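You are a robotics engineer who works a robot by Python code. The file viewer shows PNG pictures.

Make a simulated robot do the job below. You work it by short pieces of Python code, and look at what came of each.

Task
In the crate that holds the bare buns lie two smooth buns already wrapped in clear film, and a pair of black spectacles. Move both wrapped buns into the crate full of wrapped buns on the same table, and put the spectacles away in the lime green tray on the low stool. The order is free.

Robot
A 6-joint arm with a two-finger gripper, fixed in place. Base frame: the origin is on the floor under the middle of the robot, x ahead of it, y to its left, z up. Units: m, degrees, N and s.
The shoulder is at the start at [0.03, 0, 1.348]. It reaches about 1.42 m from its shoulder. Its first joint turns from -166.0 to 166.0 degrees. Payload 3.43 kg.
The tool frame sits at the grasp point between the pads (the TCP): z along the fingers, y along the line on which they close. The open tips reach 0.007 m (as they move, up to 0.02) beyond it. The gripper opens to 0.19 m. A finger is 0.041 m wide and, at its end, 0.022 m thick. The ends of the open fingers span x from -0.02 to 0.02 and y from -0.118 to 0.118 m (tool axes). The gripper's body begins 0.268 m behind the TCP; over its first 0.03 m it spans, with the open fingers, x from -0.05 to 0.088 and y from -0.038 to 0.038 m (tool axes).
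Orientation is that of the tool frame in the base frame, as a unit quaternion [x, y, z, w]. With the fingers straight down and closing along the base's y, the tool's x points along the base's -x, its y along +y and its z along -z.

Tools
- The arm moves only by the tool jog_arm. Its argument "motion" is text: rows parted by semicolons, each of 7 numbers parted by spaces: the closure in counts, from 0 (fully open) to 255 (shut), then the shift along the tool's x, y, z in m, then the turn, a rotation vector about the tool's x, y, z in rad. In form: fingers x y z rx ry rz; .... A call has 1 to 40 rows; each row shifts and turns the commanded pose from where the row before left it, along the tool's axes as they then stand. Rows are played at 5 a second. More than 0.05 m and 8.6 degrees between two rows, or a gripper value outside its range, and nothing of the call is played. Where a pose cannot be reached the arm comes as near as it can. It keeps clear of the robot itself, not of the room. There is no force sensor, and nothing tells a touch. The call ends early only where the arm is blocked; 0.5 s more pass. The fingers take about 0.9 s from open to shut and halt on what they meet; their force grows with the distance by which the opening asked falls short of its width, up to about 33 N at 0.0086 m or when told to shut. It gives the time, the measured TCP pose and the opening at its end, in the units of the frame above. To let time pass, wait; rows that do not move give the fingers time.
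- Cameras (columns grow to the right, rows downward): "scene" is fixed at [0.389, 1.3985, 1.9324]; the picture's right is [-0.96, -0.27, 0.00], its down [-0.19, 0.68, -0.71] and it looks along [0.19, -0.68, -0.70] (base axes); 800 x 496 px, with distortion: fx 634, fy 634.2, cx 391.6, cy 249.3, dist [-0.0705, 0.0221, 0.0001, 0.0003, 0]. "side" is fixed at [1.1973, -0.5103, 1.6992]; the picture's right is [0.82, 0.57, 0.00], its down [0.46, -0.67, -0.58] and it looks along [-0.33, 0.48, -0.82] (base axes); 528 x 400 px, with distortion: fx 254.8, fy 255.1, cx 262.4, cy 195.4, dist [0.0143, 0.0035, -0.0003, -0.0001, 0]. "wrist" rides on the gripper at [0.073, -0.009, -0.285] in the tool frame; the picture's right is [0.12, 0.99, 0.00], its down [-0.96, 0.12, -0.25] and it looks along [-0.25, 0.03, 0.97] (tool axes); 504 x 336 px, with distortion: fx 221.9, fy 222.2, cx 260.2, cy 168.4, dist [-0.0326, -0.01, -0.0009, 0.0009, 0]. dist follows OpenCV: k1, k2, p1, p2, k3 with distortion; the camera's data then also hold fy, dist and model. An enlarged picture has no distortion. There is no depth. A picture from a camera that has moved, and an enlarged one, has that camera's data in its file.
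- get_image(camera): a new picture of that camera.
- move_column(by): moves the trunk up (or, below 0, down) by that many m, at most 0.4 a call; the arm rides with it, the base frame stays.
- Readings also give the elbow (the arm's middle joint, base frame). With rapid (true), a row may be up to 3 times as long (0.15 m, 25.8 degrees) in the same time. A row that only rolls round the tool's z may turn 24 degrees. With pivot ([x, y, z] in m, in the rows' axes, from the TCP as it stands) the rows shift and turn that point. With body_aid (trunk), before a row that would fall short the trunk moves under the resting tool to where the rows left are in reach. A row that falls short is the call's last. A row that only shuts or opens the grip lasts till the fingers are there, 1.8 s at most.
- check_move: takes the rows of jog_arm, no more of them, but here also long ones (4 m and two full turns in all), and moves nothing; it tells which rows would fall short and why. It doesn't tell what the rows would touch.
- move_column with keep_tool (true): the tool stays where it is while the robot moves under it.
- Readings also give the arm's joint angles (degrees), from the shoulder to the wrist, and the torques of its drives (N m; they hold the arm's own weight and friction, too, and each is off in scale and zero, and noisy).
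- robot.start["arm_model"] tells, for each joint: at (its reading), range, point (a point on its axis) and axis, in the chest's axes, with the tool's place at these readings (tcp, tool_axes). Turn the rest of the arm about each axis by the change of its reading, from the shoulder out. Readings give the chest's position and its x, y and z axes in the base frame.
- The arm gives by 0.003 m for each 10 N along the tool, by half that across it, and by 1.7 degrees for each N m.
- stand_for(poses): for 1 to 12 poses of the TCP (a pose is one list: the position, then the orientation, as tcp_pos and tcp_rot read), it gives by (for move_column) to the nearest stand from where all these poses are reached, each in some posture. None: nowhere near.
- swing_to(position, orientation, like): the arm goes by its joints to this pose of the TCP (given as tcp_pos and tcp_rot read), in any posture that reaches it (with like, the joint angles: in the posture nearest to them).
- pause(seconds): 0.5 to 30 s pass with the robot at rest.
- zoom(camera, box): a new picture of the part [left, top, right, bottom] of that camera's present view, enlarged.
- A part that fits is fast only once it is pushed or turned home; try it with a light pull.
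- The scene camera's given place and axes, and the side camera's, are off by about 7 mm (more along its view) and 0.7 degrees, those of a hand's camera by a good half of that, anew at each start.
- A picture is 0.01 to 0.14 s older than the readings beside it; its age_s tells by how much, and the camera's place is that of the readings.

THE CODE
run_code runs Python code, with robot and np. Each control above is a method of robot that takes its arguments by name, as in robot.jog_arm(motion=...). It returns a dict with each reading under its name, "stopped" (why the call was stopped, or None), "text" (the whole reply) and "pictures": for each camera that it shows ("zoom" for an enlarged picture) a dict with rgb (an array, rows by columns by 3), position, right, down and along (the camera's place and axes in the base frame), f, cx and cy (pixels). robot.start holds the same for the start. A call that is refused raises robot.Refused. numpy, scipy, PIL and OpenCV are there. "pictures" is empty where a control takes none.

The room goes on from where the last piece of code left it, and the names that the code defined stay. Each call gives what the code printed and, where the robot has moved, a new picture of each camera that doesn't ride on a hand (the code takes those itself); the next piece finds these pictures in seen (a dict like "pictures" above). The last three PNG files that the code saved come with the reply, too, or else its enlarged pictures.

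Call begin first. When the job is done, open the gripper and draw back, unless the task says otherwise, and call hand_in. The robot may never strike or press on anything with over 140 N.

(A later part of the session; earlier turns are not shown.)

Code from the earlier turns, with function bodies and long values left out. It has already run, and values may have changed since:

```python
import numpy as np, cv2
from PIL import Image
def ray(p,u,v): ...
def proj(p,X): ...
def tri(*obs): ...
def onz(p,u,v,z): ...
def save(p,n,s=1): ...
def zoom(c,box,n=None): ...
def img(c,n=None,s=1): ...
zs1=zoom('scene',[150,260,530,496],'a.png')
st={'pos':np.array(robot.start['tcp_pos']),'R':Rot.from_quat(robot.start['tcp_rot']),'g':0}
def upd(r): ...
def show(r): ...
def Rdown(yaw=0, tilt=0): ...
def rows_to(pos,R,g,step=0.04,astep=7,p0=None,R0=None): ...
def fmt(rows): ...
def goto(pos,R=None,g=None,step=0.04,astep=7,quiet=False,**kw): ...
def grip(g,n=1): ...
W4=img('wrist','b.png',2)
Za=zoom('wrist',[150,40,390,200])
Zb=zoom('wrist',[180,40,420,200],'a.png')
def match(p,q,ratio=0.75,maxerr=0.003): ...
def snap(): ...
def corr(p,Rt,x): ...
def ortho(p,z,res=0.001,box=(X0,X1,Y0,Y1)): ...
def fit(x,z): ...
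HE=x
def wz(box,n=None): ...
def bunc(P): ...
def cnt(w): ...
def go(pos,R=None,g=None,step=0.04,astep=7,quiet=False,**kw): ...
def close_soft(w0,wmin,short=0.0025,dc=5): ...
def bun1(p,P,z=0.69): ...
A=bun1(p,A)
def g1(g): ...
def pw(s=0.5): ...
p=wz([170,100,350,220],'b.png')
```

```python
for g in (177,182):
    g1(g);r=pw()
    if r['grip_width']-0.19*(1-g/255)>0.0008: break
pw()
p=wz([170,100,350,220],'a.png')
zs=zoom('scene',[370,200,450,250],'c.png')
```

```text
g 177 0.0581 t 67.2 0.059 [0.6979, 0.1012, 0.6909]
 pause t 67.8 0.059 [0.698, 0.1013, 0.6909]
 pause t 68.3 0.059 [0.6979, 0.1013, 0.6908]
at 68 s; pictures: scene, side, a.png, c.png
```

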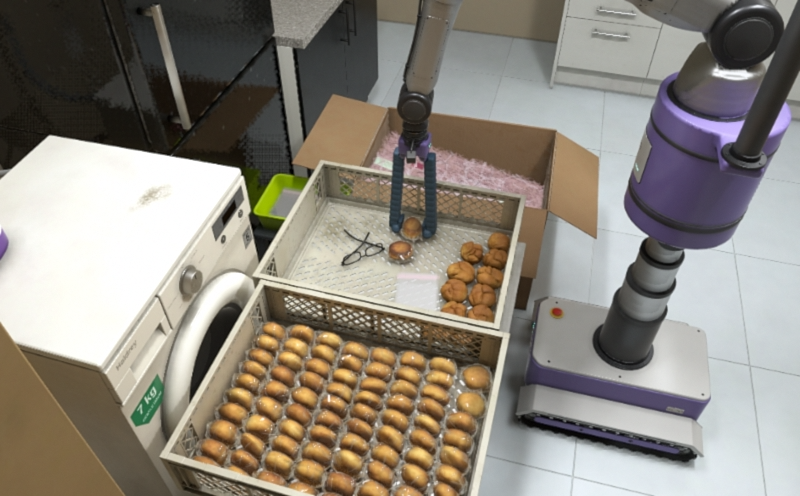

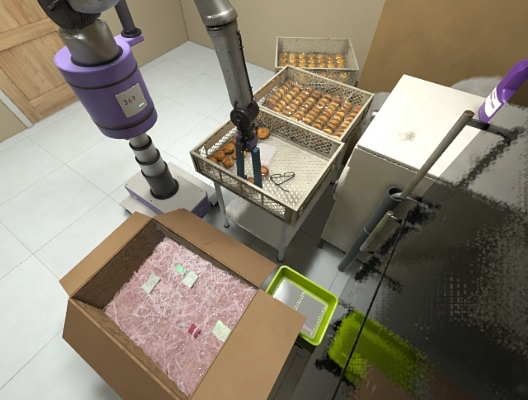

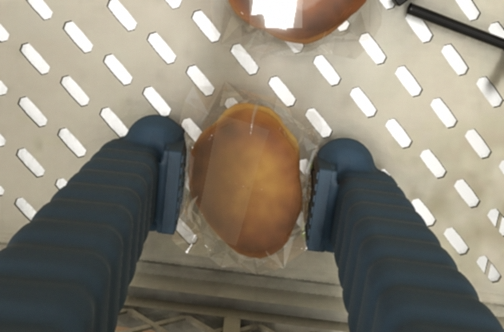

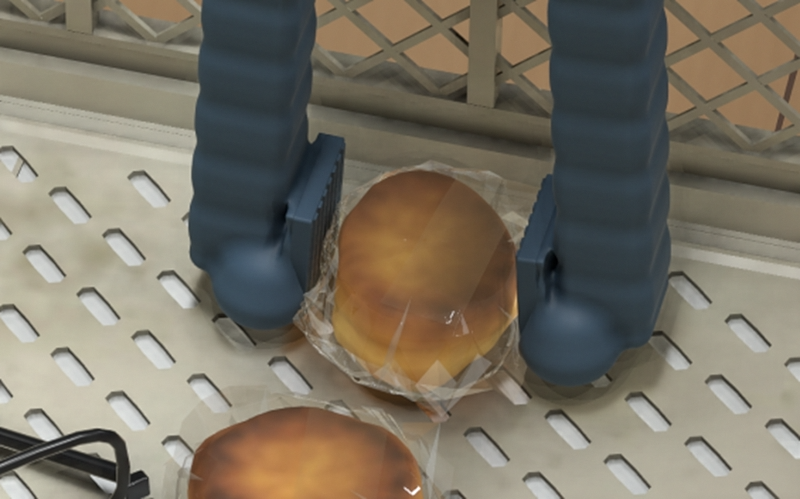

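```python
g1(177)
for i in range(3): pw()
r=go([A[0],A[1],0.702],step=0.004)
for i in range(3): pw()
p=wz([170,100,350,220],'a.png')
zs=zoom('scene',[370,200,450,250],'c.png')
```

```text
g 177 0.0581 t 69.0 0.059 [0.6979, 0.1013, 0.6908]
 pause t 69.5 0.059 [0.6979, 0.1013, 0.6908]
 pause t 70.1 0.059 [0.6979, 0.1013, 0.6908]
 pause t 70.6 0.059 [0.6979, 0.1013, 0.6908]
t 71.6 pos [0.6975, 0.1014, 0.7006] rot [0.704, 0.71, 0.0, -0.002] w 0.059 stopped None 
  q [-8.6, 67.0, 0.0, 101.0, 0.4, 12.1, 97.8] tau [-2.04, -47.35, -1.89, -4.35, -0.09, 0.02, 0.4] elbow [0.5643, 0.0802, 1.5281]
 pause t 72.1 0.059 [0.6974, 0.1015, 0.7008]
 pause t 72.7 0.059 [0.6974, 0.1015, 0.7007]
 pause t 73.2 0.059 [0.6974, 0.1015, 0.7007]
at 73 s; pictures: scene, side, a.png, c.png
```

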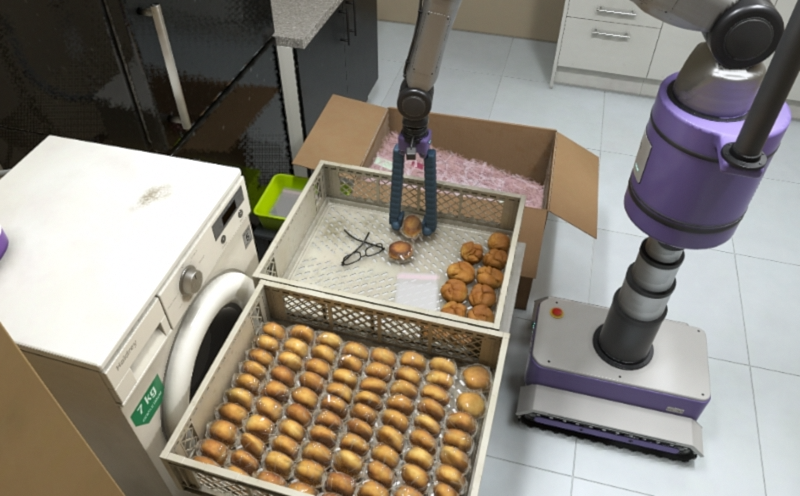

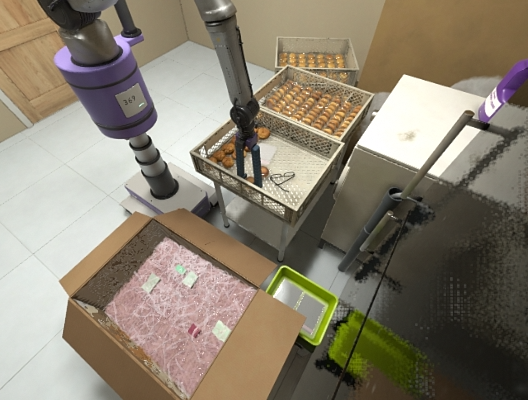

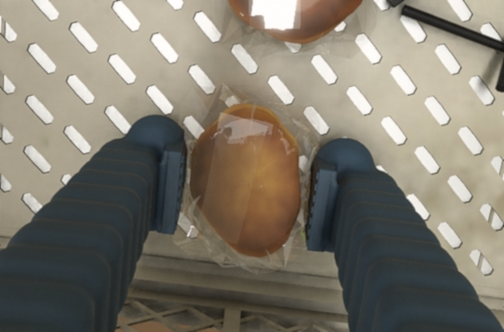

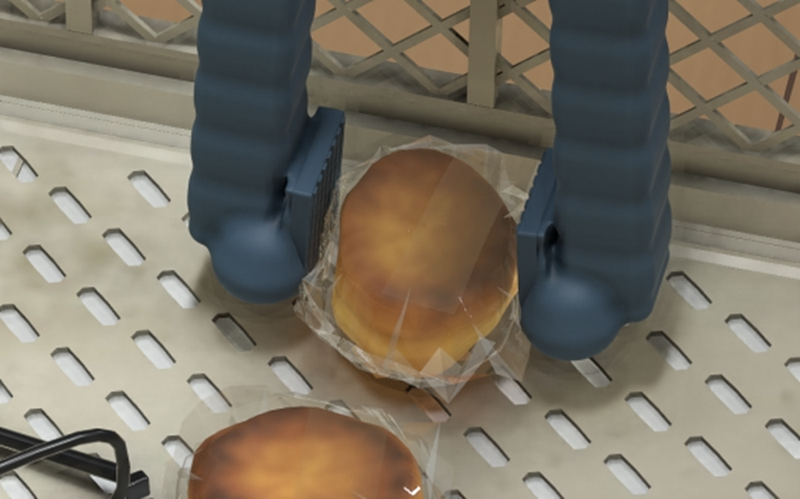

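```python
g1(182);pw();pw()
r=go([A[0],A[1]+0.005,0.735],step=0.006)
pw(1.5)
p=wz([170,100,350,220],'a.png')
zs=zoom('scene',[370,190,450,240],'c.png')
```

```text
g 182 0.0544 t 73.7 0.0552 [0.6971, 0.1012, 0.7009]
 pause t 74.3 0.0552 [0.6972, 0.1012, 0.701]
 pause t 74.8 0.0552 [0.6972, 0.1012, 0.7009]
t 76.5 pos [0.7003, 0.1064, 0.7334] rot [0.704, 0.71, -0.001, -0.002] w 0.0552 stopped None 
  q [-9.0, 63.9, 0.0, 102.4, 0.4, 13.8, 98.3] tau [-2.05, -47.54, -1.85, -6.34, -0.18, 0.15, 0.22] elbow [0.5518, 0.0849, 1.5576]
 pause t 78.0 0.0552 [0.7, 0.1061, 0.7337]
at 78 s; pictures: scene, side, a.png, c.png
```

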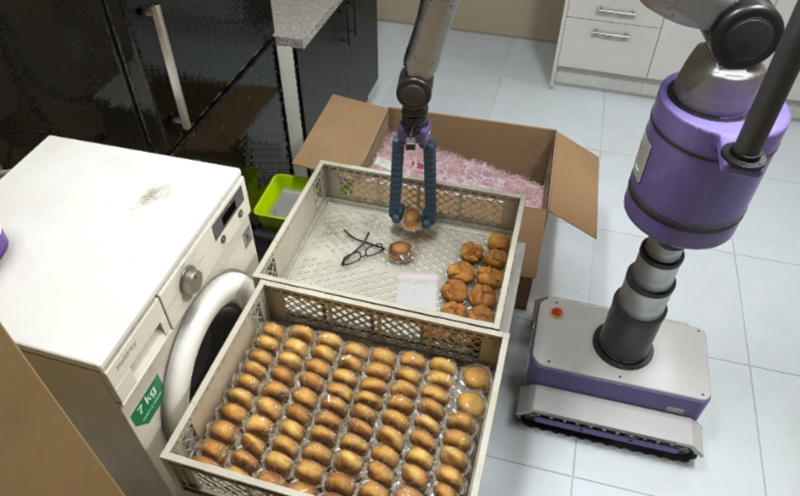

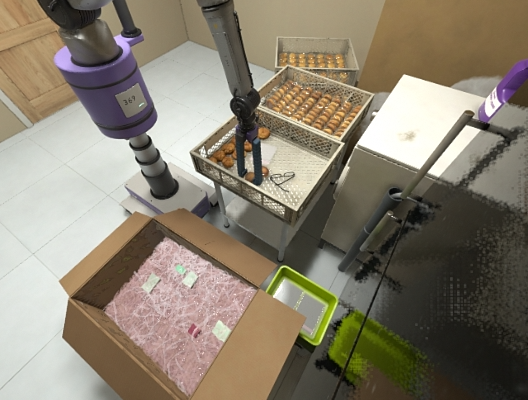

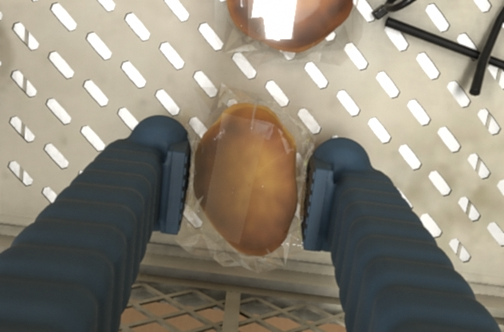

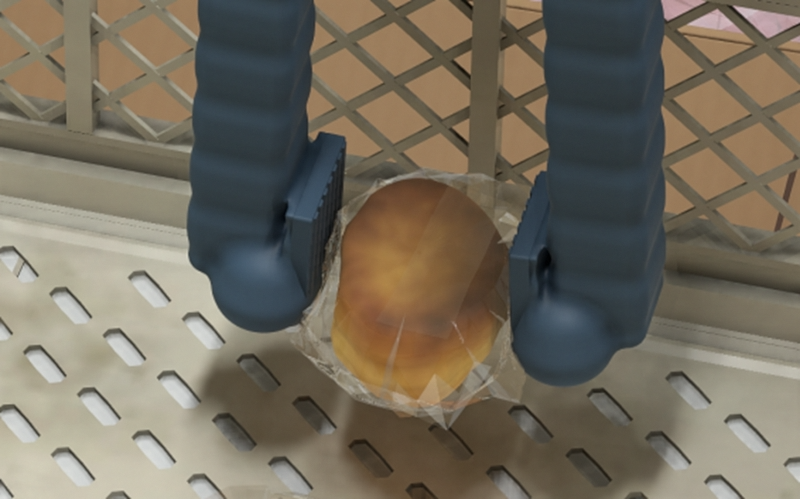

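```python
Rz=Rdown(90)
box=(0.38,0.98,0.48,0.98)
o1=ortho(corr(Za,Rz,HE),0.73,0.0006,box);o2=ortho(corr(W4,Rz,HE),0.73,0.0006,box)
o=np.where(o1.sum(-1,keepdims=True)>0,o1,o2).copy()
for xx in np.arange(0.4,0.98,0.05):
    cv2.putText(o,'%.2f'%xx,(0,int((xx-box[0])/0.0006)+4),0,0.45,(0,255,255),1)
for yy in np.arange(0.5,0.98,0.05):
    cv2.putText(o,'|%.2f'%yy,(int((yy-box[2])/0.0006)-2,12),0,0.45,(0,255,255),1)
Image.fromarray(o).save('a.png')
```

```text
at 78 s; pictures: a.png
```

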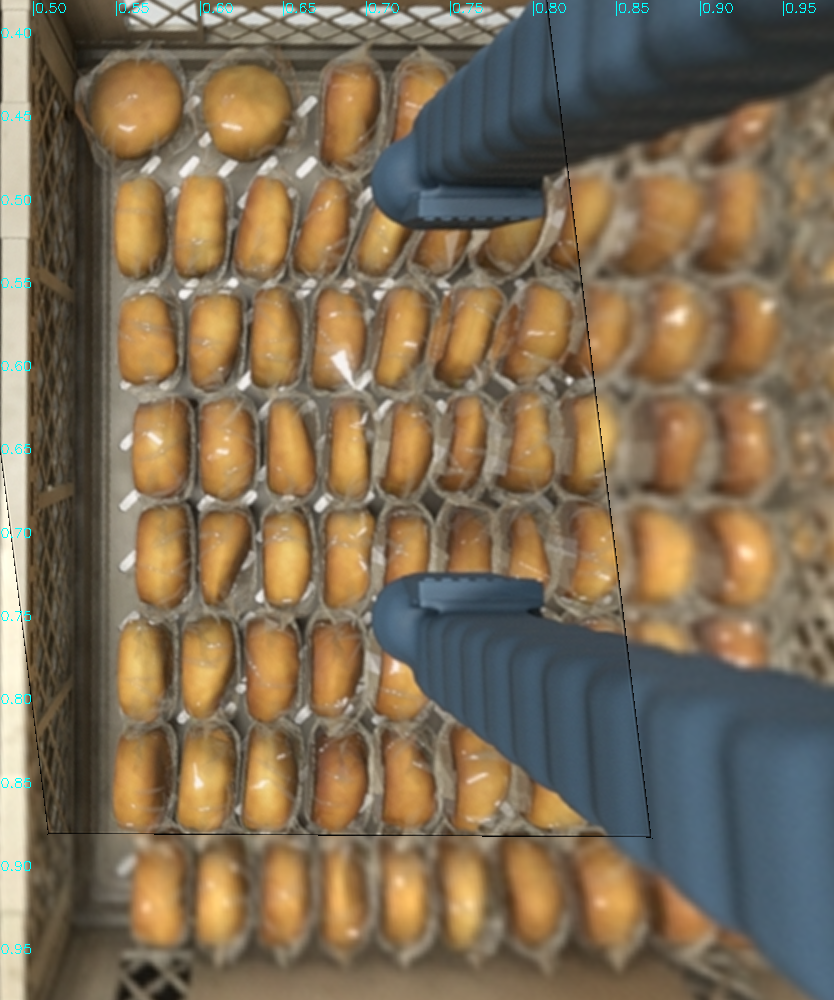

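```python
r=go([0.70,0.14,0.77],step=0.012,quiet=True)
r=go([0.66,0.36,0.87],step=0.025)
p=wz([170,100,350,220],'a.png')
r=go([0.615,0.666,0.87],step=0.025)
Zc=wz([150,60,390,220])
r=go([0.615,0.666,0.79],step=0.015)
Zd=wz([150,60,390,220],'b.png')
zs=zoom('scene',[350,310,490,400],'c.png')
```

```text
t 81.7 pos [0.6569, 0.3596, 0.8668] rot [0.704, 0.71, -0.001, 0.001] w 0.0552 stopped None 
  q [-29.9, 53.9, 0.0, 99.0, -0.3, 27.2, 119.8] tau [-1.88, -47.41, -2.94, -8.49, -0.3, 0.13, 0.61] elbow [0.4503, 0.2426, 1.6469]
t 85.0 pos [0.6132, 0.6626, 0.8658] rot [0.704, 0.711, 0.0, 0.0] w 0.0552 stopped None 
  q [-48.7, 65.4, 0.0, 67.6, 0.0, 47.0, 138.4] tau [-1.67, -53.98, -3.51, -12.99, -0.07, 0.0, 0.31] elbow [0.3839, 0.4021, 1.5436]
t 86.6 pos [0.6123, 0.6647, 0.7872] rot [0.704, 0.71, 0.001, -0.001] w 0.0552 stopped None 
  q [-48.7, 71.4, 0.0, 65.1, 0.2, 43.3, 138.2] tau [-1.91, -55.62, -1.07, -13.23, -0.14, 0.08, 0.23] elbow [0.3995, 0.4167, 1.4895]
at 87 s; pictures: scene, side, a.png, b.png, c.png
```

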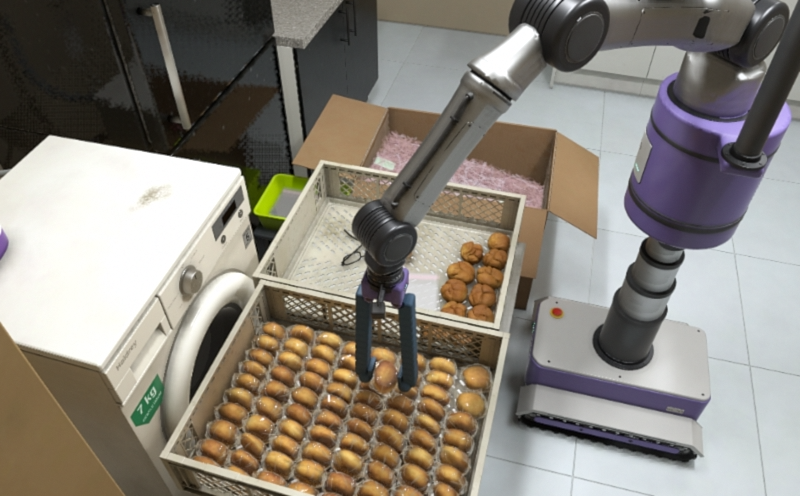

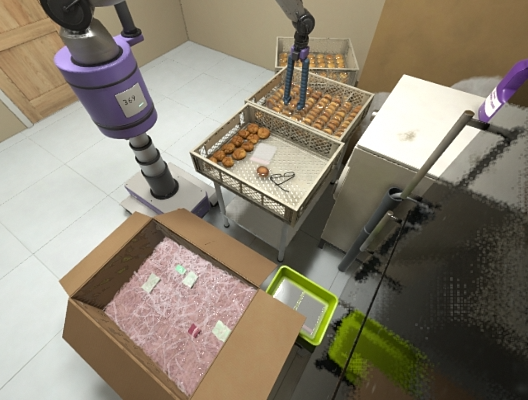

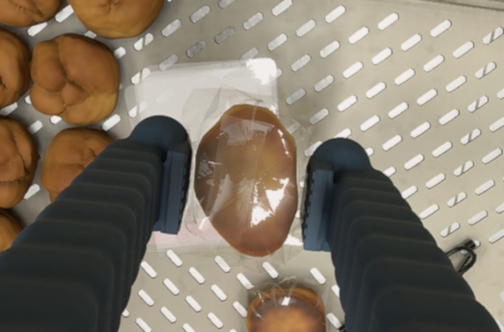

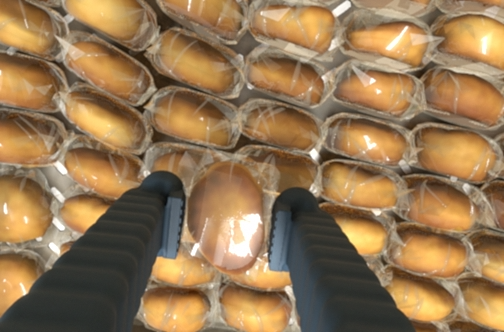

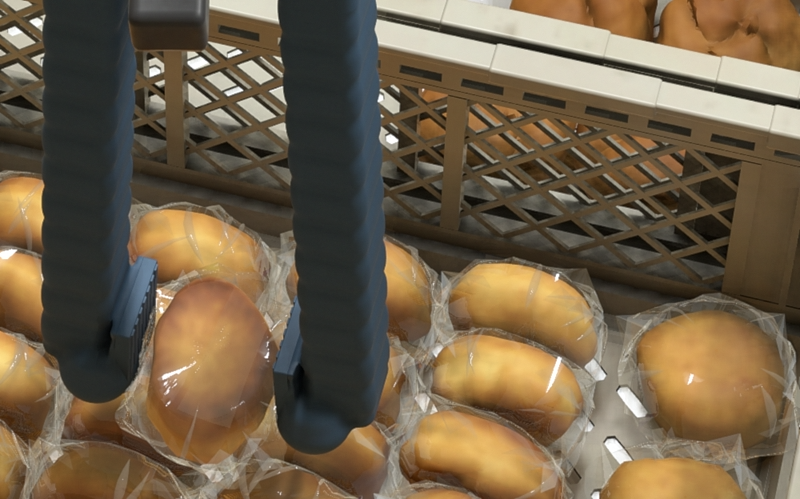

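```python
Za_=corr(Za,Rz,HE);Zb_=corr(Zb,Rz,HE)
def hmap(p,q,P,zs=np.arange(0.70,0.765,0.002),h=0.010):
    sc=[]
    for z in zs:
        b=(P[0]-h,P[0]+h,P[1]-h,P[1]+h)
        a,c=[cv2.cvtColor(ortho(x,z,0.0005,b),cv2.COLOR_RGB2GRAY).astype(float) for x in(p,q)]
        a=a-cv2.GaussianBlur(a,(0,0),8);c=c-cv2.GaussianBlur(c,(0,0),8)
        sc.append((a*c).sum()/np.sqrt((a*a).sum()*(c*c).sum()+1e-9))
    i=np.argmax(sc);return round(zs[i],3),round(sc[i],2)
for P in [(0.582,0.607),(0.648,0.617),(0.715,0.615),(0.715,0.652),(0.715,0.69),(0.782,0.645),(0.782,0.683),(0.582,0.72),(0.648,0.72),(0.515,0.675)]:
    print(P,hmap(Za_,Zd,P),hmap(Zb_,Zd,P),hmap(Za_,Zb_,P))
r=go([0.617,0.667,0.768],step=0.006)
Zd2=wz([170,100,350,220],'b.png')
zs=zoom('scene',[340,350,440,415],'c.png')
zd=zoom('side',[270,80,325,122],'a.png')
```

```text
(0.582, 0.607) (np.float64(0.734), np.float64(0.76)) (np.float64(0.736), np.float64(0.77)) (np.float64(0.726), np.float64(0.91))
(0.648, 0.617) (np.float64(0.758), np.float64(0.44)) (np.float64(0.756), np.float64(0.41)) (np.float64(0.722), np.float64(0.54))
(0.715, 0.615) (np.float64(0.764), np.float64(0.35)) (np.float64(0.732), np.float64(0.29)) (np.float64(0.724), np.float64(0.89))
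(0.715, 0.652) (np.float64(0.714), np.float64(0.56)) (np.float64(0.716), np.float64(0.49)) (np.float64(0.728), np.float64(0.98))
(0.715, 0.69) (np.float64(0.734), np.float64(0.79)) (np.float64(0.73), np.float64(0.8)) (np.float64(0.738), np.float64(0.74))
(0.782, 0.645) (np.float64(0.73), np.float64(0.94)) (np.float64(0.73), np.float64(0.91)) (np.float64(0.726), np.float64(0.97))
(0.782, 0.683) (np.float64(0.732), np.float64(0.88)) (np.float64(0.734), np.float64(0.92)) (np.float64(0.728), np.float64(0.99))
(0.582, 0.72) (np.float64(0.738), np.float64(0.62)) (np.float64(0.702), np.float64(0.3)) (np.float64(0.7), np.float64(0.28))
(0.648, 0.72) (np.float64(0.728), np.float64(0.48)) (np.float64(0.73), np.float64(0.31)) (np.float64(0.754), np.float64(0.94))
(0.515, 0.675) (np.float64(0.734), np.float64(0.78)) (np.float64(0.734), np.float64(0.72)) (np.float64(0.724), np.float64(0.98))
t 88.4 pos [0.6136, 0.6654, 0.7678] rot [0.704, 0.71, 0.001, -0.001] w 0.0552 stopped None 
  q [-48.7, 73.2, 0.0, 64.1, 0.2, 42.6, 138.2] tau [-2.3, -57.28, -2.29, -12.58, 0.11, 0.02, 0.2] elbow [0.3994, 0.4188, 1.4702]
at 89 s; pictures: scene, side, b.png, c.png, a.png
```

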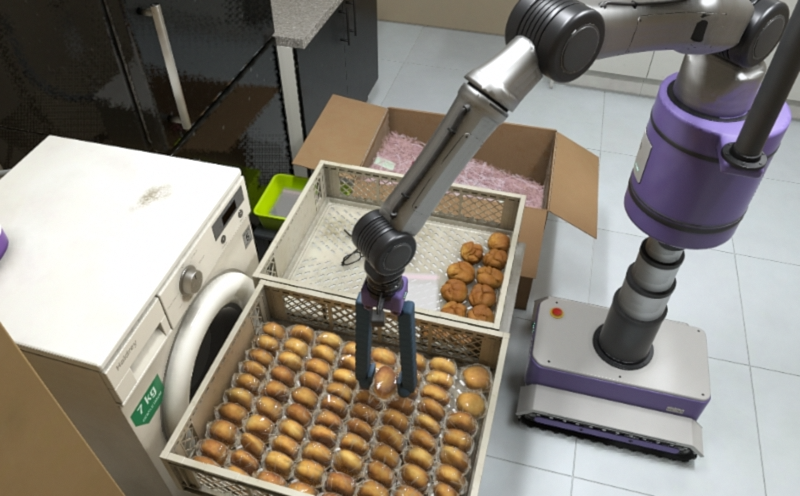

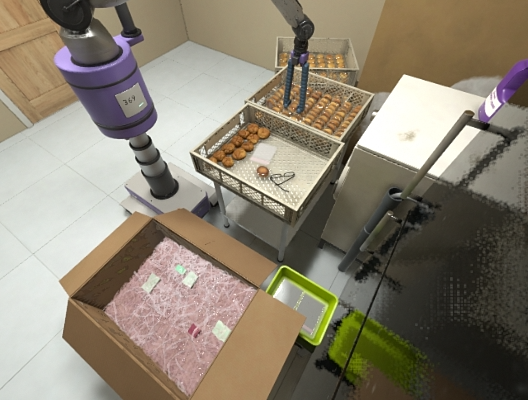

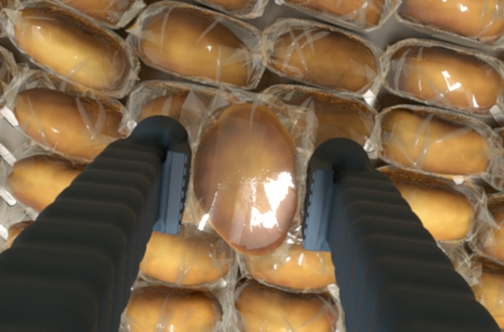

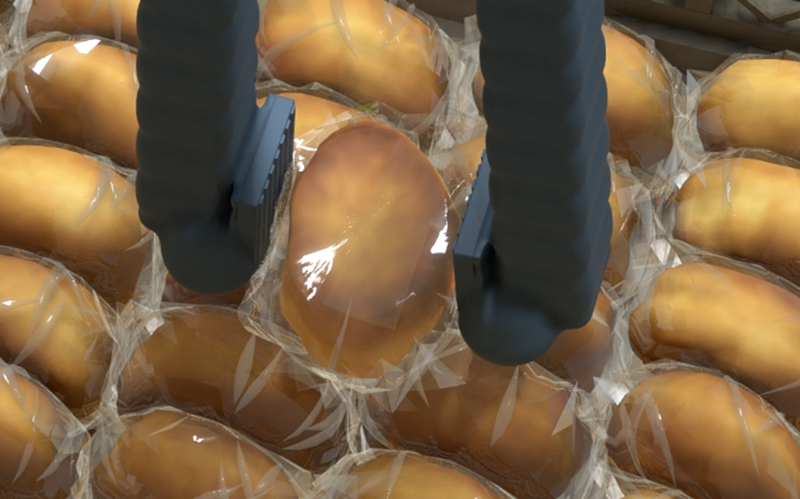

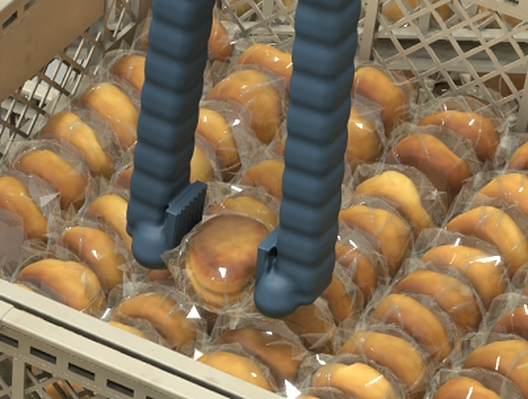

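```python
r=go([0.617,0.667,0.759],step=0.003)
wz([170,100,350,220],'a.png')
for g in (172,162,150,135): g1(g)
pw()
wz([170,100,350,220],'b.png')
r=go([0.617,0.667,0.80],step=0.01,quiet=True)
r=go([0.617,0.667,0.88],step=0.025)
zs=zoom('scene',[320,330,460,420],'c.png')
```

```text
t 90.3 pos [0.6127, 0.6636, 0.7591] rot [0.704, 0.71, 0.001, -0.001] w 0.0552 stopped None 
  q [-48.7, 73.8, 0.0, 64.0, 0.2, 42.1, 138.2] tau [-0.88, -56.45, -1.53, -11.57, -0.08, 0.04, 0.44] elbow [0.4004, 0.4241, 1.4649]
g 172 0.0618 t 91.2 0.0608 [0.6143, 0.6636, 0.758]
g 162 0.0693 t 91.8 0.0693 [0.614, 0.6634, 0.7579]
g 150 0.0782 t 92.4 0.0786 [0.6135, 0.6656, 0.7584]
g 135 0.0894 t 93.0 0.0892 [0.6127, 0.6644, 0.7587]
 pause t 93.5 0.0892 [0.6129, 0.6644, 0.7588]
t 96.3 pos [0.613, 0.6653, 0.8769] rot [0.704, 0.71, 0.0, -0.002] w 0.0892 stopped None 
  q [-48.7, 64.8, 0.0, 67.3, 0.4, 47.8, 138.0] tau [-0.28, -54.33, -0.66, -12.49, -0.17, 0.19, 0.4] elbow [0.3841, 0.4026, 1.5468]
at 96 s; pictures: scene, side, a.png, b.png, c.png
```

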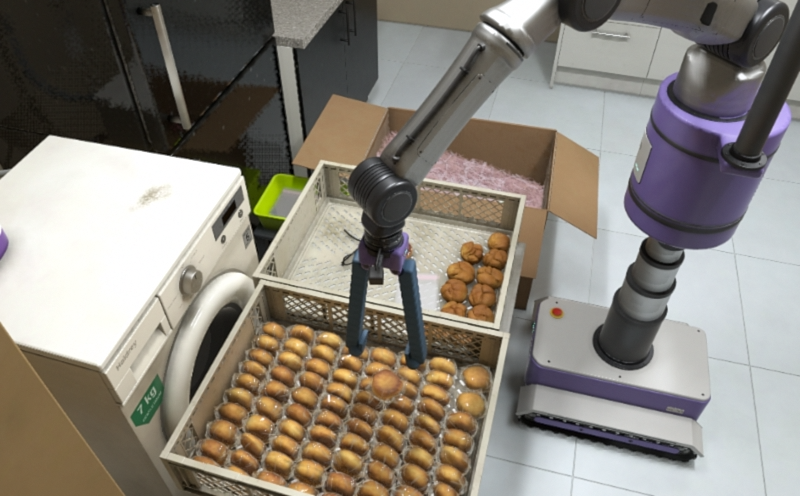

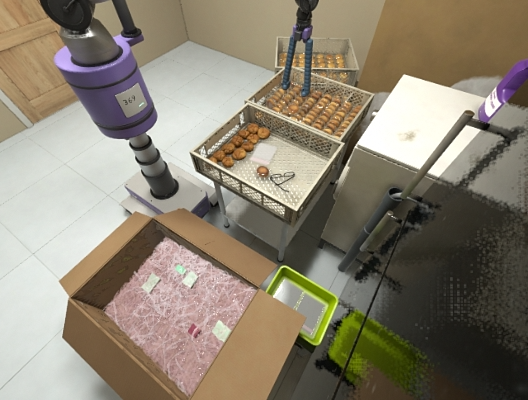

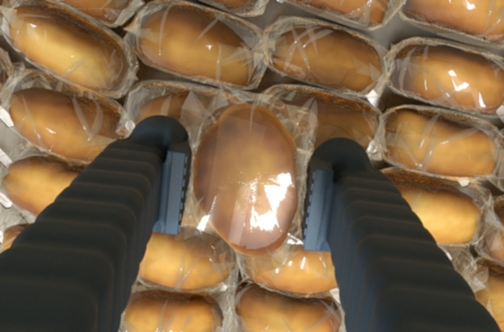

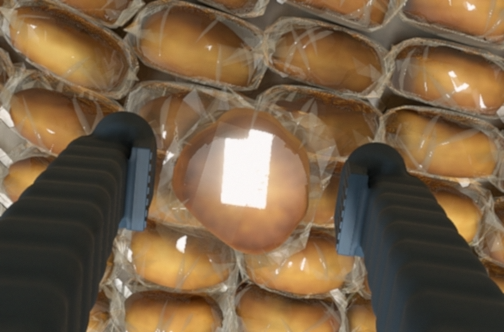

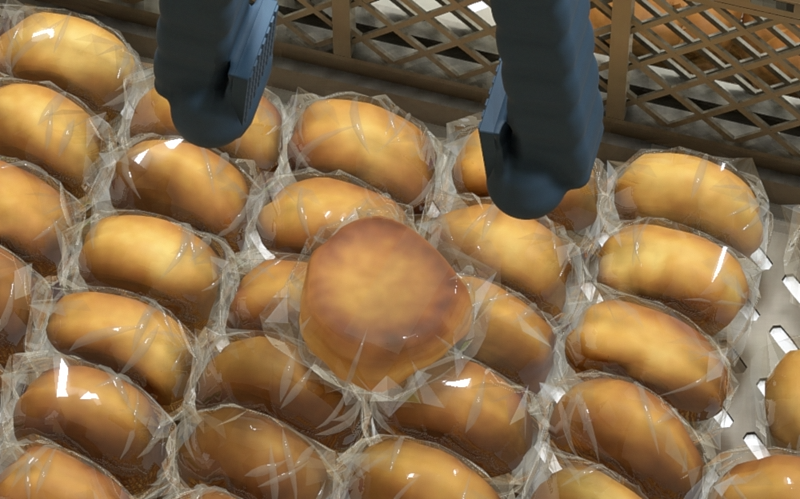

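```python
r=go([0.708,0.203,0.88],Rdown(-30),g=cnt(0.095))
r=go([0.709,0.204,0.76],step=0.025)
p=wz([170,90,350,210],'a.png');B=bun1(p,[0.708,0.203]);print(B)
r=go([B[0]+0.001,B[1]+0.001,0.715],step=0.012)
p=wz([170,100,350,220],'b.png');print(bun1(p,[0.708,0.203]))
zs=zoom('scene',[350,210,450,275],'c.png')
```

```text
t 99.2 pos [0.706, 0.201, 0.8795] rot [0.257, 0.966, 0.003, -0.001] w 0.0942 stopped None 
  q [-16.3, 51.9, 0.0, 102.3, 0.9, 25.7, 45.2] tau [0.74, -45.53, -2.73, -8.11, 0.64, 0.31, -0.26] elbow [0.4871, 0.1338, 1.664]
t 100.7 pos [0.706, 0.2027, 0.7597] rot [0.257, 0.966, -0.002, 0.001] w 0.0942 stopped None 
  q [-16.8, 62.5, 0.0, 99.0, -0.5, 18.5, 47.0] tau [-1.97, -49.51, -1.96, -7.13, -0.04, -0.11, 0.28] elbow [0.5345, 0.1538, 1.5703]
[0.7096 0.2014 0.0695 0.066 ]
t 102.0 pos [0.7077, 0.2005, 0.7156] rot [0.257, 0.966, -0.002, 0.0] w 0.0942 stopped None 
  q [-16.6, 66.7, 0.0, 96.7, -0.6, 16.6, 46.9] tau [-0.47, -49.55, -1.26, -6.05, -0.02, 0.29, 0.39] elbow [0.5507, 0.1548, 1.5297]
[0.7083 0.2015 0.07   0.064 ]
at 102 s; pictures: scene, side, a.png, b.png, c.png
```

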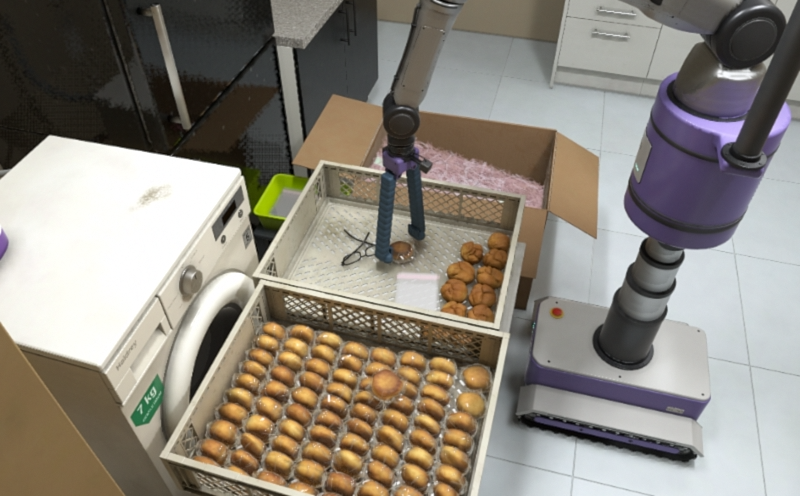

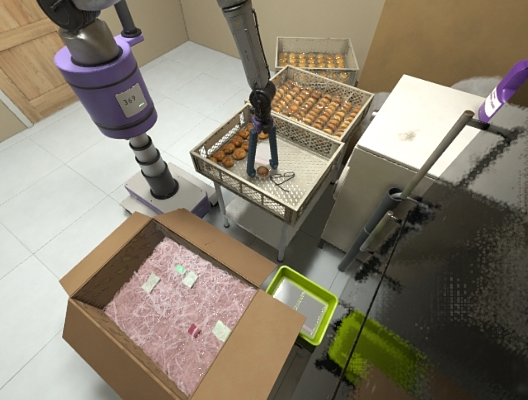

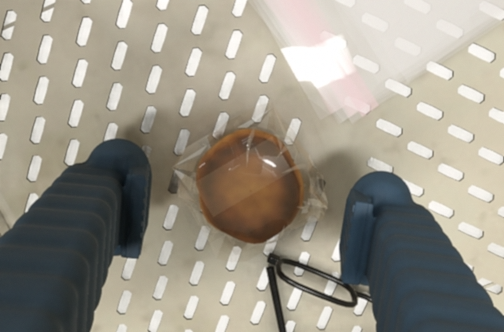

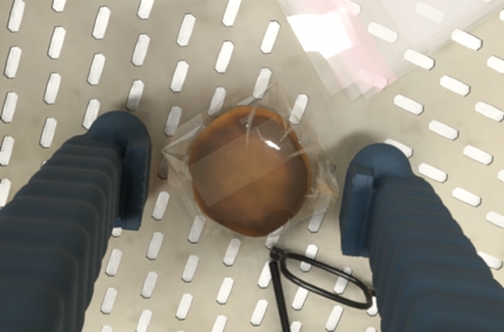

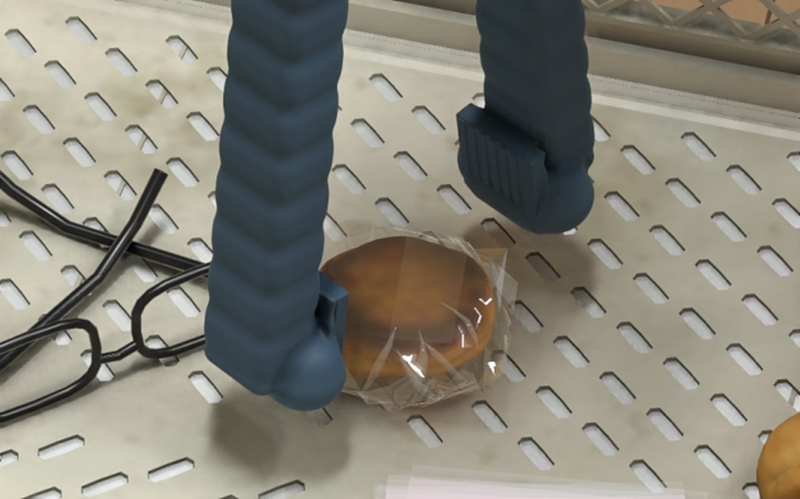

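```python
r=go([B[0]+0.001,B[1]+0.002,0.6925],step=0.006)
for g in (150,160,170,178,184,189): g1(g)
pw();pw()
p=wz([170,100,350,220],'a.png')
r=go([B[0]+0.001,B[1]+0.002,0.705],step=0.004);pw()
p=wz([170,100,350,220],'b.png')
zs=zoom('scene',[350,210,450,275],'c.png')
```

```text
t 103.3 pos [0.7085, 0.2017, 0.6925] rot [0.257, 0.966, -0.002, 0.001] w 0.0942 stopped None 
  q [-16.7, 68.8, 0.0, 95.5, -0.6, 15.6, 47.0] tau [-0.24, -49.7, -1.12, -5.53, 0.03, 0.02, 0.56] elbow [0.5552, 0.1557, 1.5113]
g 150 0.0782 t 104.1 0.0786 [0.7083, 0.2015, 0.6927]
g 160 0.0708 t 104.7 0.0699 [0.708, 0.2012, 0.693]
g 170 0.0633 t 105.6 0.0629 [0.7081, 0.2015, 0.6929]
g 178 0.0574 t 106.2 0.0582 [0.709, 0.2015, 0.6942]
g 184 0.0529 t 106.7 0.054 [0.709, 0.2018, 0.6944]
g 189 0.0492 t 107.3 0.051 [0.7088, 0.2016, 0.6937]
 pause t 107.9 0.0501 [0.7088, 0.2016, 0.6937]
 pause t 108.4 0.0501 [0.7088, 0.2016, 0.6937]
t 109.6 pos [0.7088, 0.2015, 0.7054] rot [0.255, 0.967, -0.002, -0.002] w 0.0501 stopped None 
  q [-16.6, 67.7, 0.0, 95.9, -0.3, 16.6, 46.7] tau [-1.2, -49.97, -1.32, -6.9, 0.05, 0.34, 0.33] elbow [0.5526, 0.1546, 1.5225]
 pause t 110.1 0.0501 [0.7088, 0.2015, 0.7053]
at 110 s; pictures: scene, side, a.png, b.png, c.png
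```

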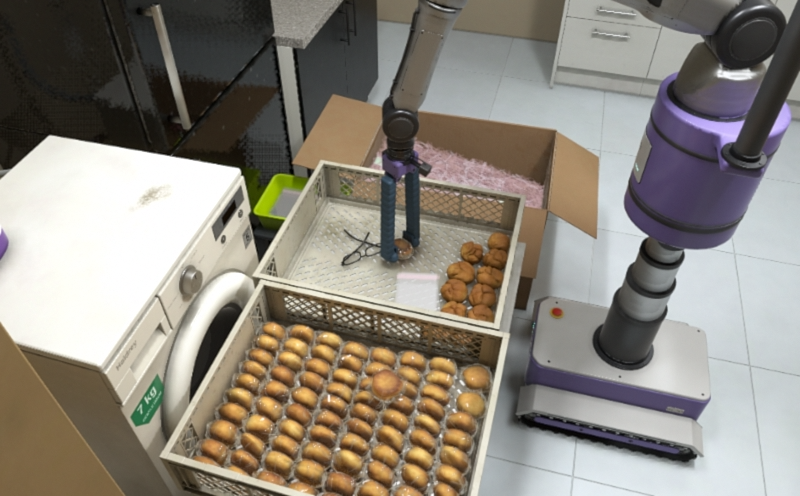

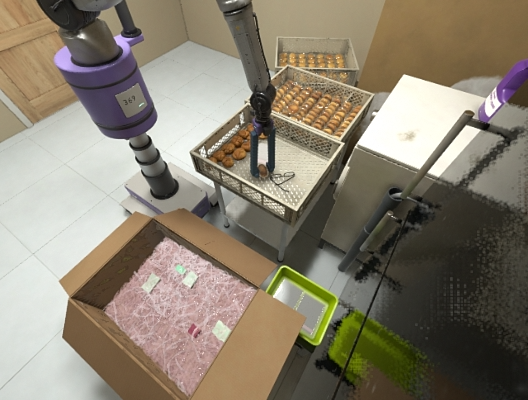

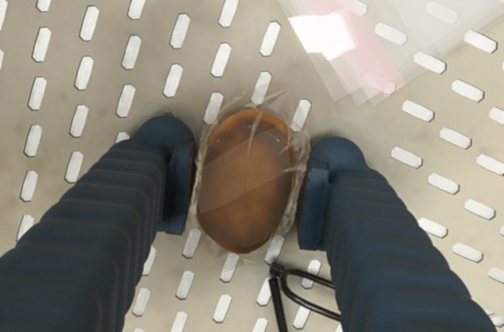

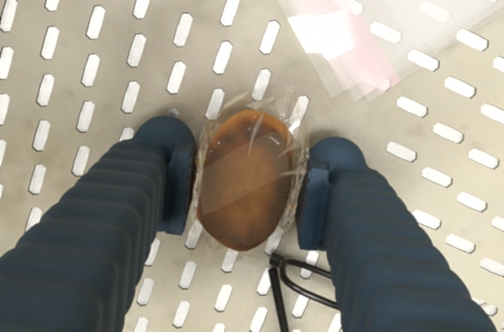

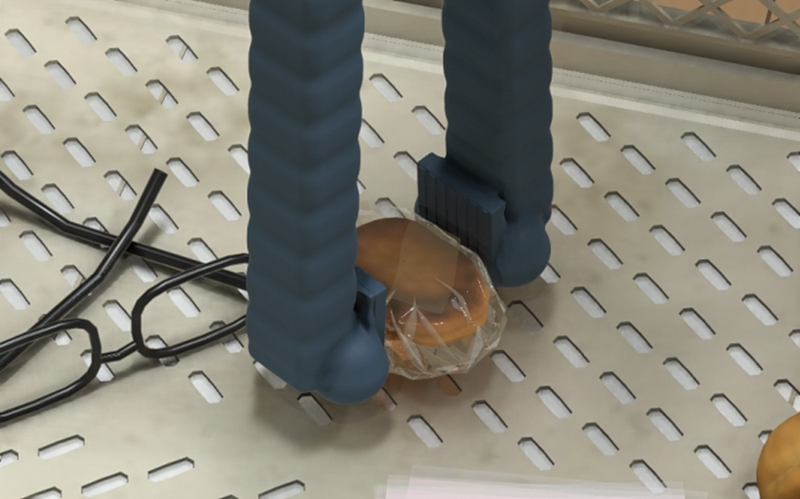

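```python
r=go([0.708,0.205,0.74],step=0.007)
p=wz([170,100,350,220],'a.png')
h=cv2.cvtColor(p['rgb'],cv2.COLOR_RGB2HSV);area=((h[100:260,190:310,1]>90)&(h[100:260,190:310,0]<25)).sum();print(area)
if r['grip_width']<0.052 and area>8000:
    r=go([0.72,0.36,0.872],Rdown(0),step=0.02,astep=3)
    r=go([0.751,0.670,0.872],step=0.025)
    r=go([0.751,0.670,0.785],step=0.015)
    Ze=wz([170,80,380,220],'b.png')
    zs=zoom('scene',[270,320,420,420],'c.png')
```

```text
t 112.4 pos [0.7057, 0.2033, 0.7401] rot [0.255, 0.967, -0.002, -0.002] w 0.0501 stopped None 
  q [-16.8, 64.5, 0.0, 97.8, -0.4, 17.9, 46.8] tau [-0.48, -48.22, -1.26, -7.06, 0.04, 0.05, 0.17] elbow [0.541, 0.1529, 1.5531]
10192
t 115.0 pos [0.7204, 0.3573, 0.8702] rot [-0.001, 1.0, 0.0, -0.003] w 0.0501 stopped None 
  q [-27.3, 56.9, 0.0, 89.6, 0.3, 33.7, 27.0] tau [-2.85, -51.21, -2.04, -10.79, -0.35, -0.03, 0.59] elbow [0.4748, 0.2318, 1.6174]
t 118.0 pos [0.749, 0.6667, 0.8729] rot [-0.001, 1.0, 0.0, 0.0] w 0.0501 stopped None 
  q [-42.9, 78.5, 0.0, 34.4, 0.0, 67.1, 42.8] tau [-1.17, -58.04, -2.36, -14.87, -0.01, 0.35, 0.29] elbow [0.4463, 0.385, 1.4164]
t 119.6 pos [0.7484, 0.6687, 0.7858] rot [-0.001, 1.0, 0.002, -0.001] w 0.0501 stopped None 
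  q [-42.9, 86.0, 0.0, 29.0, 0.1, 64.9, 42.7] tau [-2.24, -59.85, -1.71, -14.57, -0.08, 0.11, 0.37] elbow [0.4481, 0.3877, 1.3446]
at 120 s; pictures: scene, side, a.png, b.png, c.png
```

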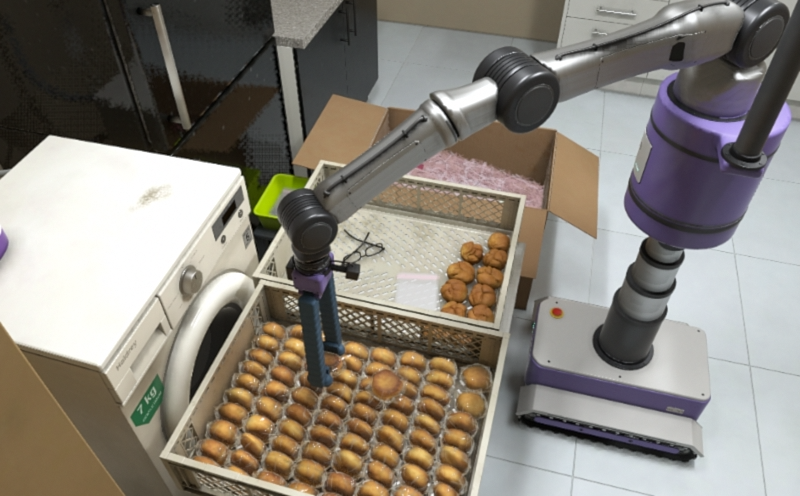

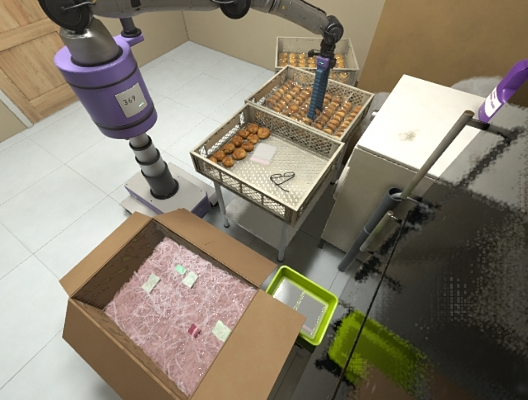

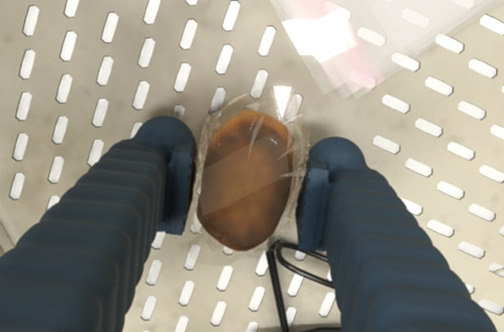

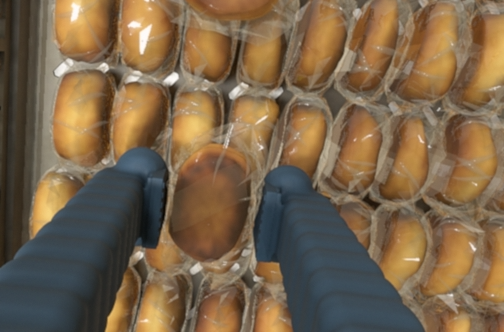

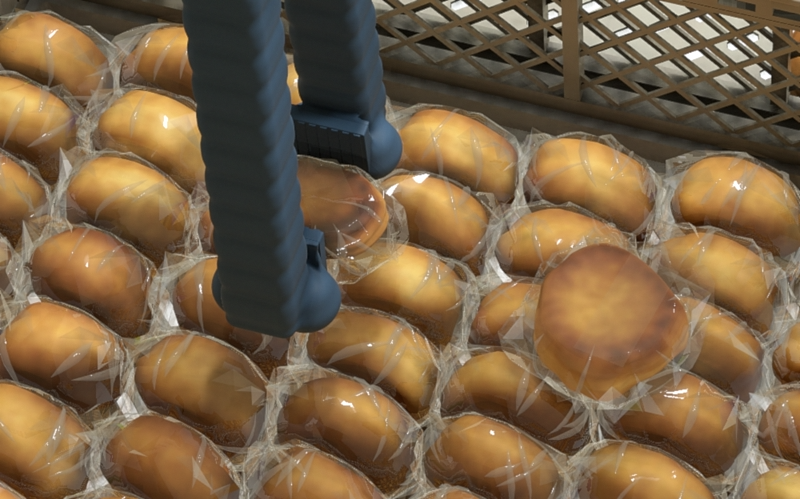

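```python
r=go([0.751,0.670,0.757],step=0.005)
wz([170,100,350,220],'a.png')
for g in (180,170,158,140): g1(g)
pw()
wz([170,100,350,220],'b.png')
r=go([0.751,0.670,0.80],step=0.01,quiet=True)
r=go([0.751,0.670,0.88],step=0.025,quiet=True)
r=go([0.78,0.30,0.90],step=0.04)
zs=zoom('scene',[280,320,440,420],'c.png')
```

```text
t 123.0 pos [0.749, 0.6687, 0.7563] rot [-0.001, 1.0, 0.002, 0.0] w 0.0501 stopped None 
  q [-42.9, 88.9, 0.0, 26.0, 0.1, 64.9, 42.7] tau [-0.88, -59.02, -1.6, -14.52, 0.13, -0.15, 0.3] elbow [0.449, 0.3871, 1.3151]
g 180 0.0559 t 123.6 0.0566 [0.7477, 0.6682, 0.7554]
g 170 0.0633 t 124.0 0.0636 [0.7474, 0.668, 0.7558]
g 158 0.0723 t 124.7 0.0729 [0.7491, 0.6682, 0.7563]
g 140 0.0857 t 125.5 0.0859 [0.7489, 0.6679, 0.7562]
 pause t 126.0 0.0859 [0.7489, 0.6679, 0.7558]
t 131.1 pos [0.7794, 0.2996, 0.8976] rot [0.0, 1.0, 0.005, -0.002] w 0.0859 stopped None 
  q [-21.5, 56.8, 0.0, 84.6, 1.0, 38.6, 20.6] tau [-0.2, -48.99, -1.35, -10.75, 0.1, 0.02, 0.09] elbow [0.4975, 0.1848, 1.6203]
at 131 s; pictures: scene, side, a.png, b.png, c.png
```

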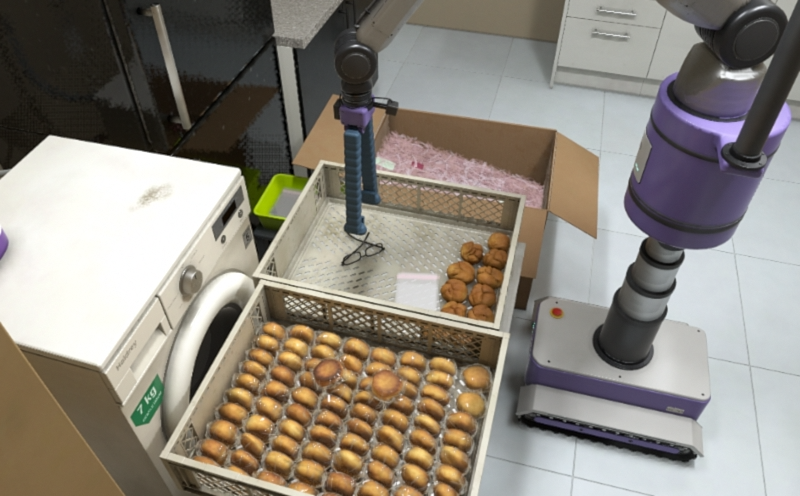

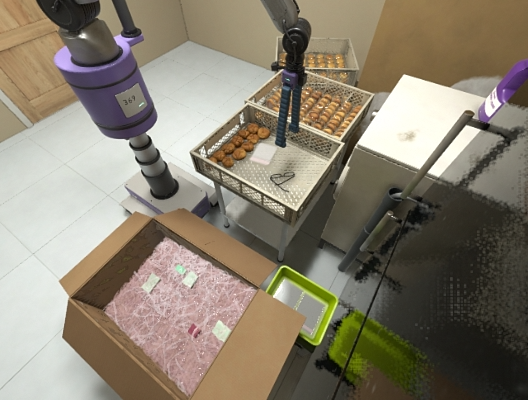

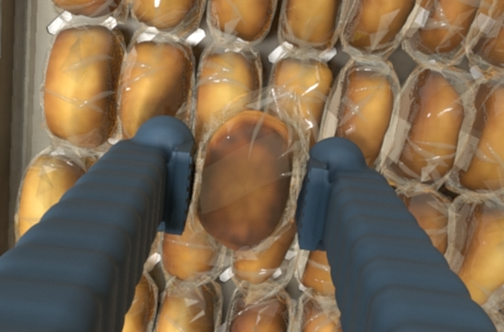

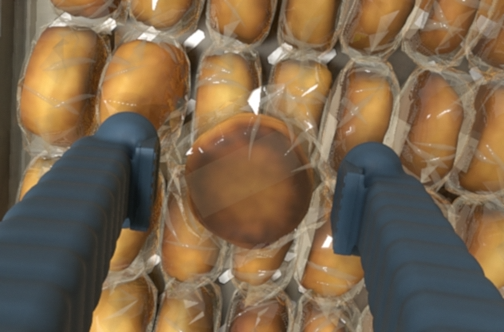

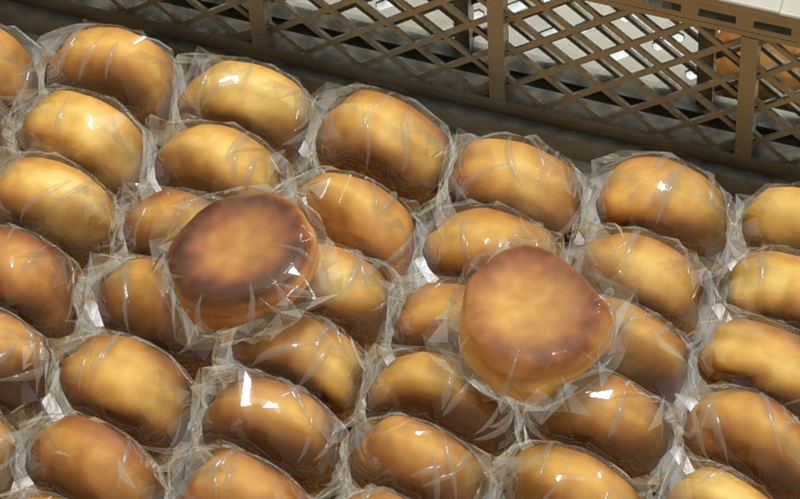

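```python
zs1n=zoom('scene',[150,260,530,496])
a=cv2.resize(zs1['rgb'][110:330,260:600],None,fx=3,fy=3,interpolation=cv2.INTER_CUBIC);b=cv2.resize(zs1n['rgb'][110:330,260:600],None,fx=3,fy=3,interpolation=cv2.INTER_CUBIC)
Image.fromarray(np.vstack([a,b])).save('a.png')
d=np.abs(cv2.GaussianBlur(zs1['rgb'],(0,0),1).astype(int)-cv2.GaussianBlur(zs1n['rgb'],(0,0),1)).max(-1)
Image.fromarray(np.clip(d*4,0,255).astype(np.uint8)).save('b.png')
zoom('scene',[320,325,400,375],'c.png')
```

```text
at 131 s; pictures: a.png, b.png, c.png
```

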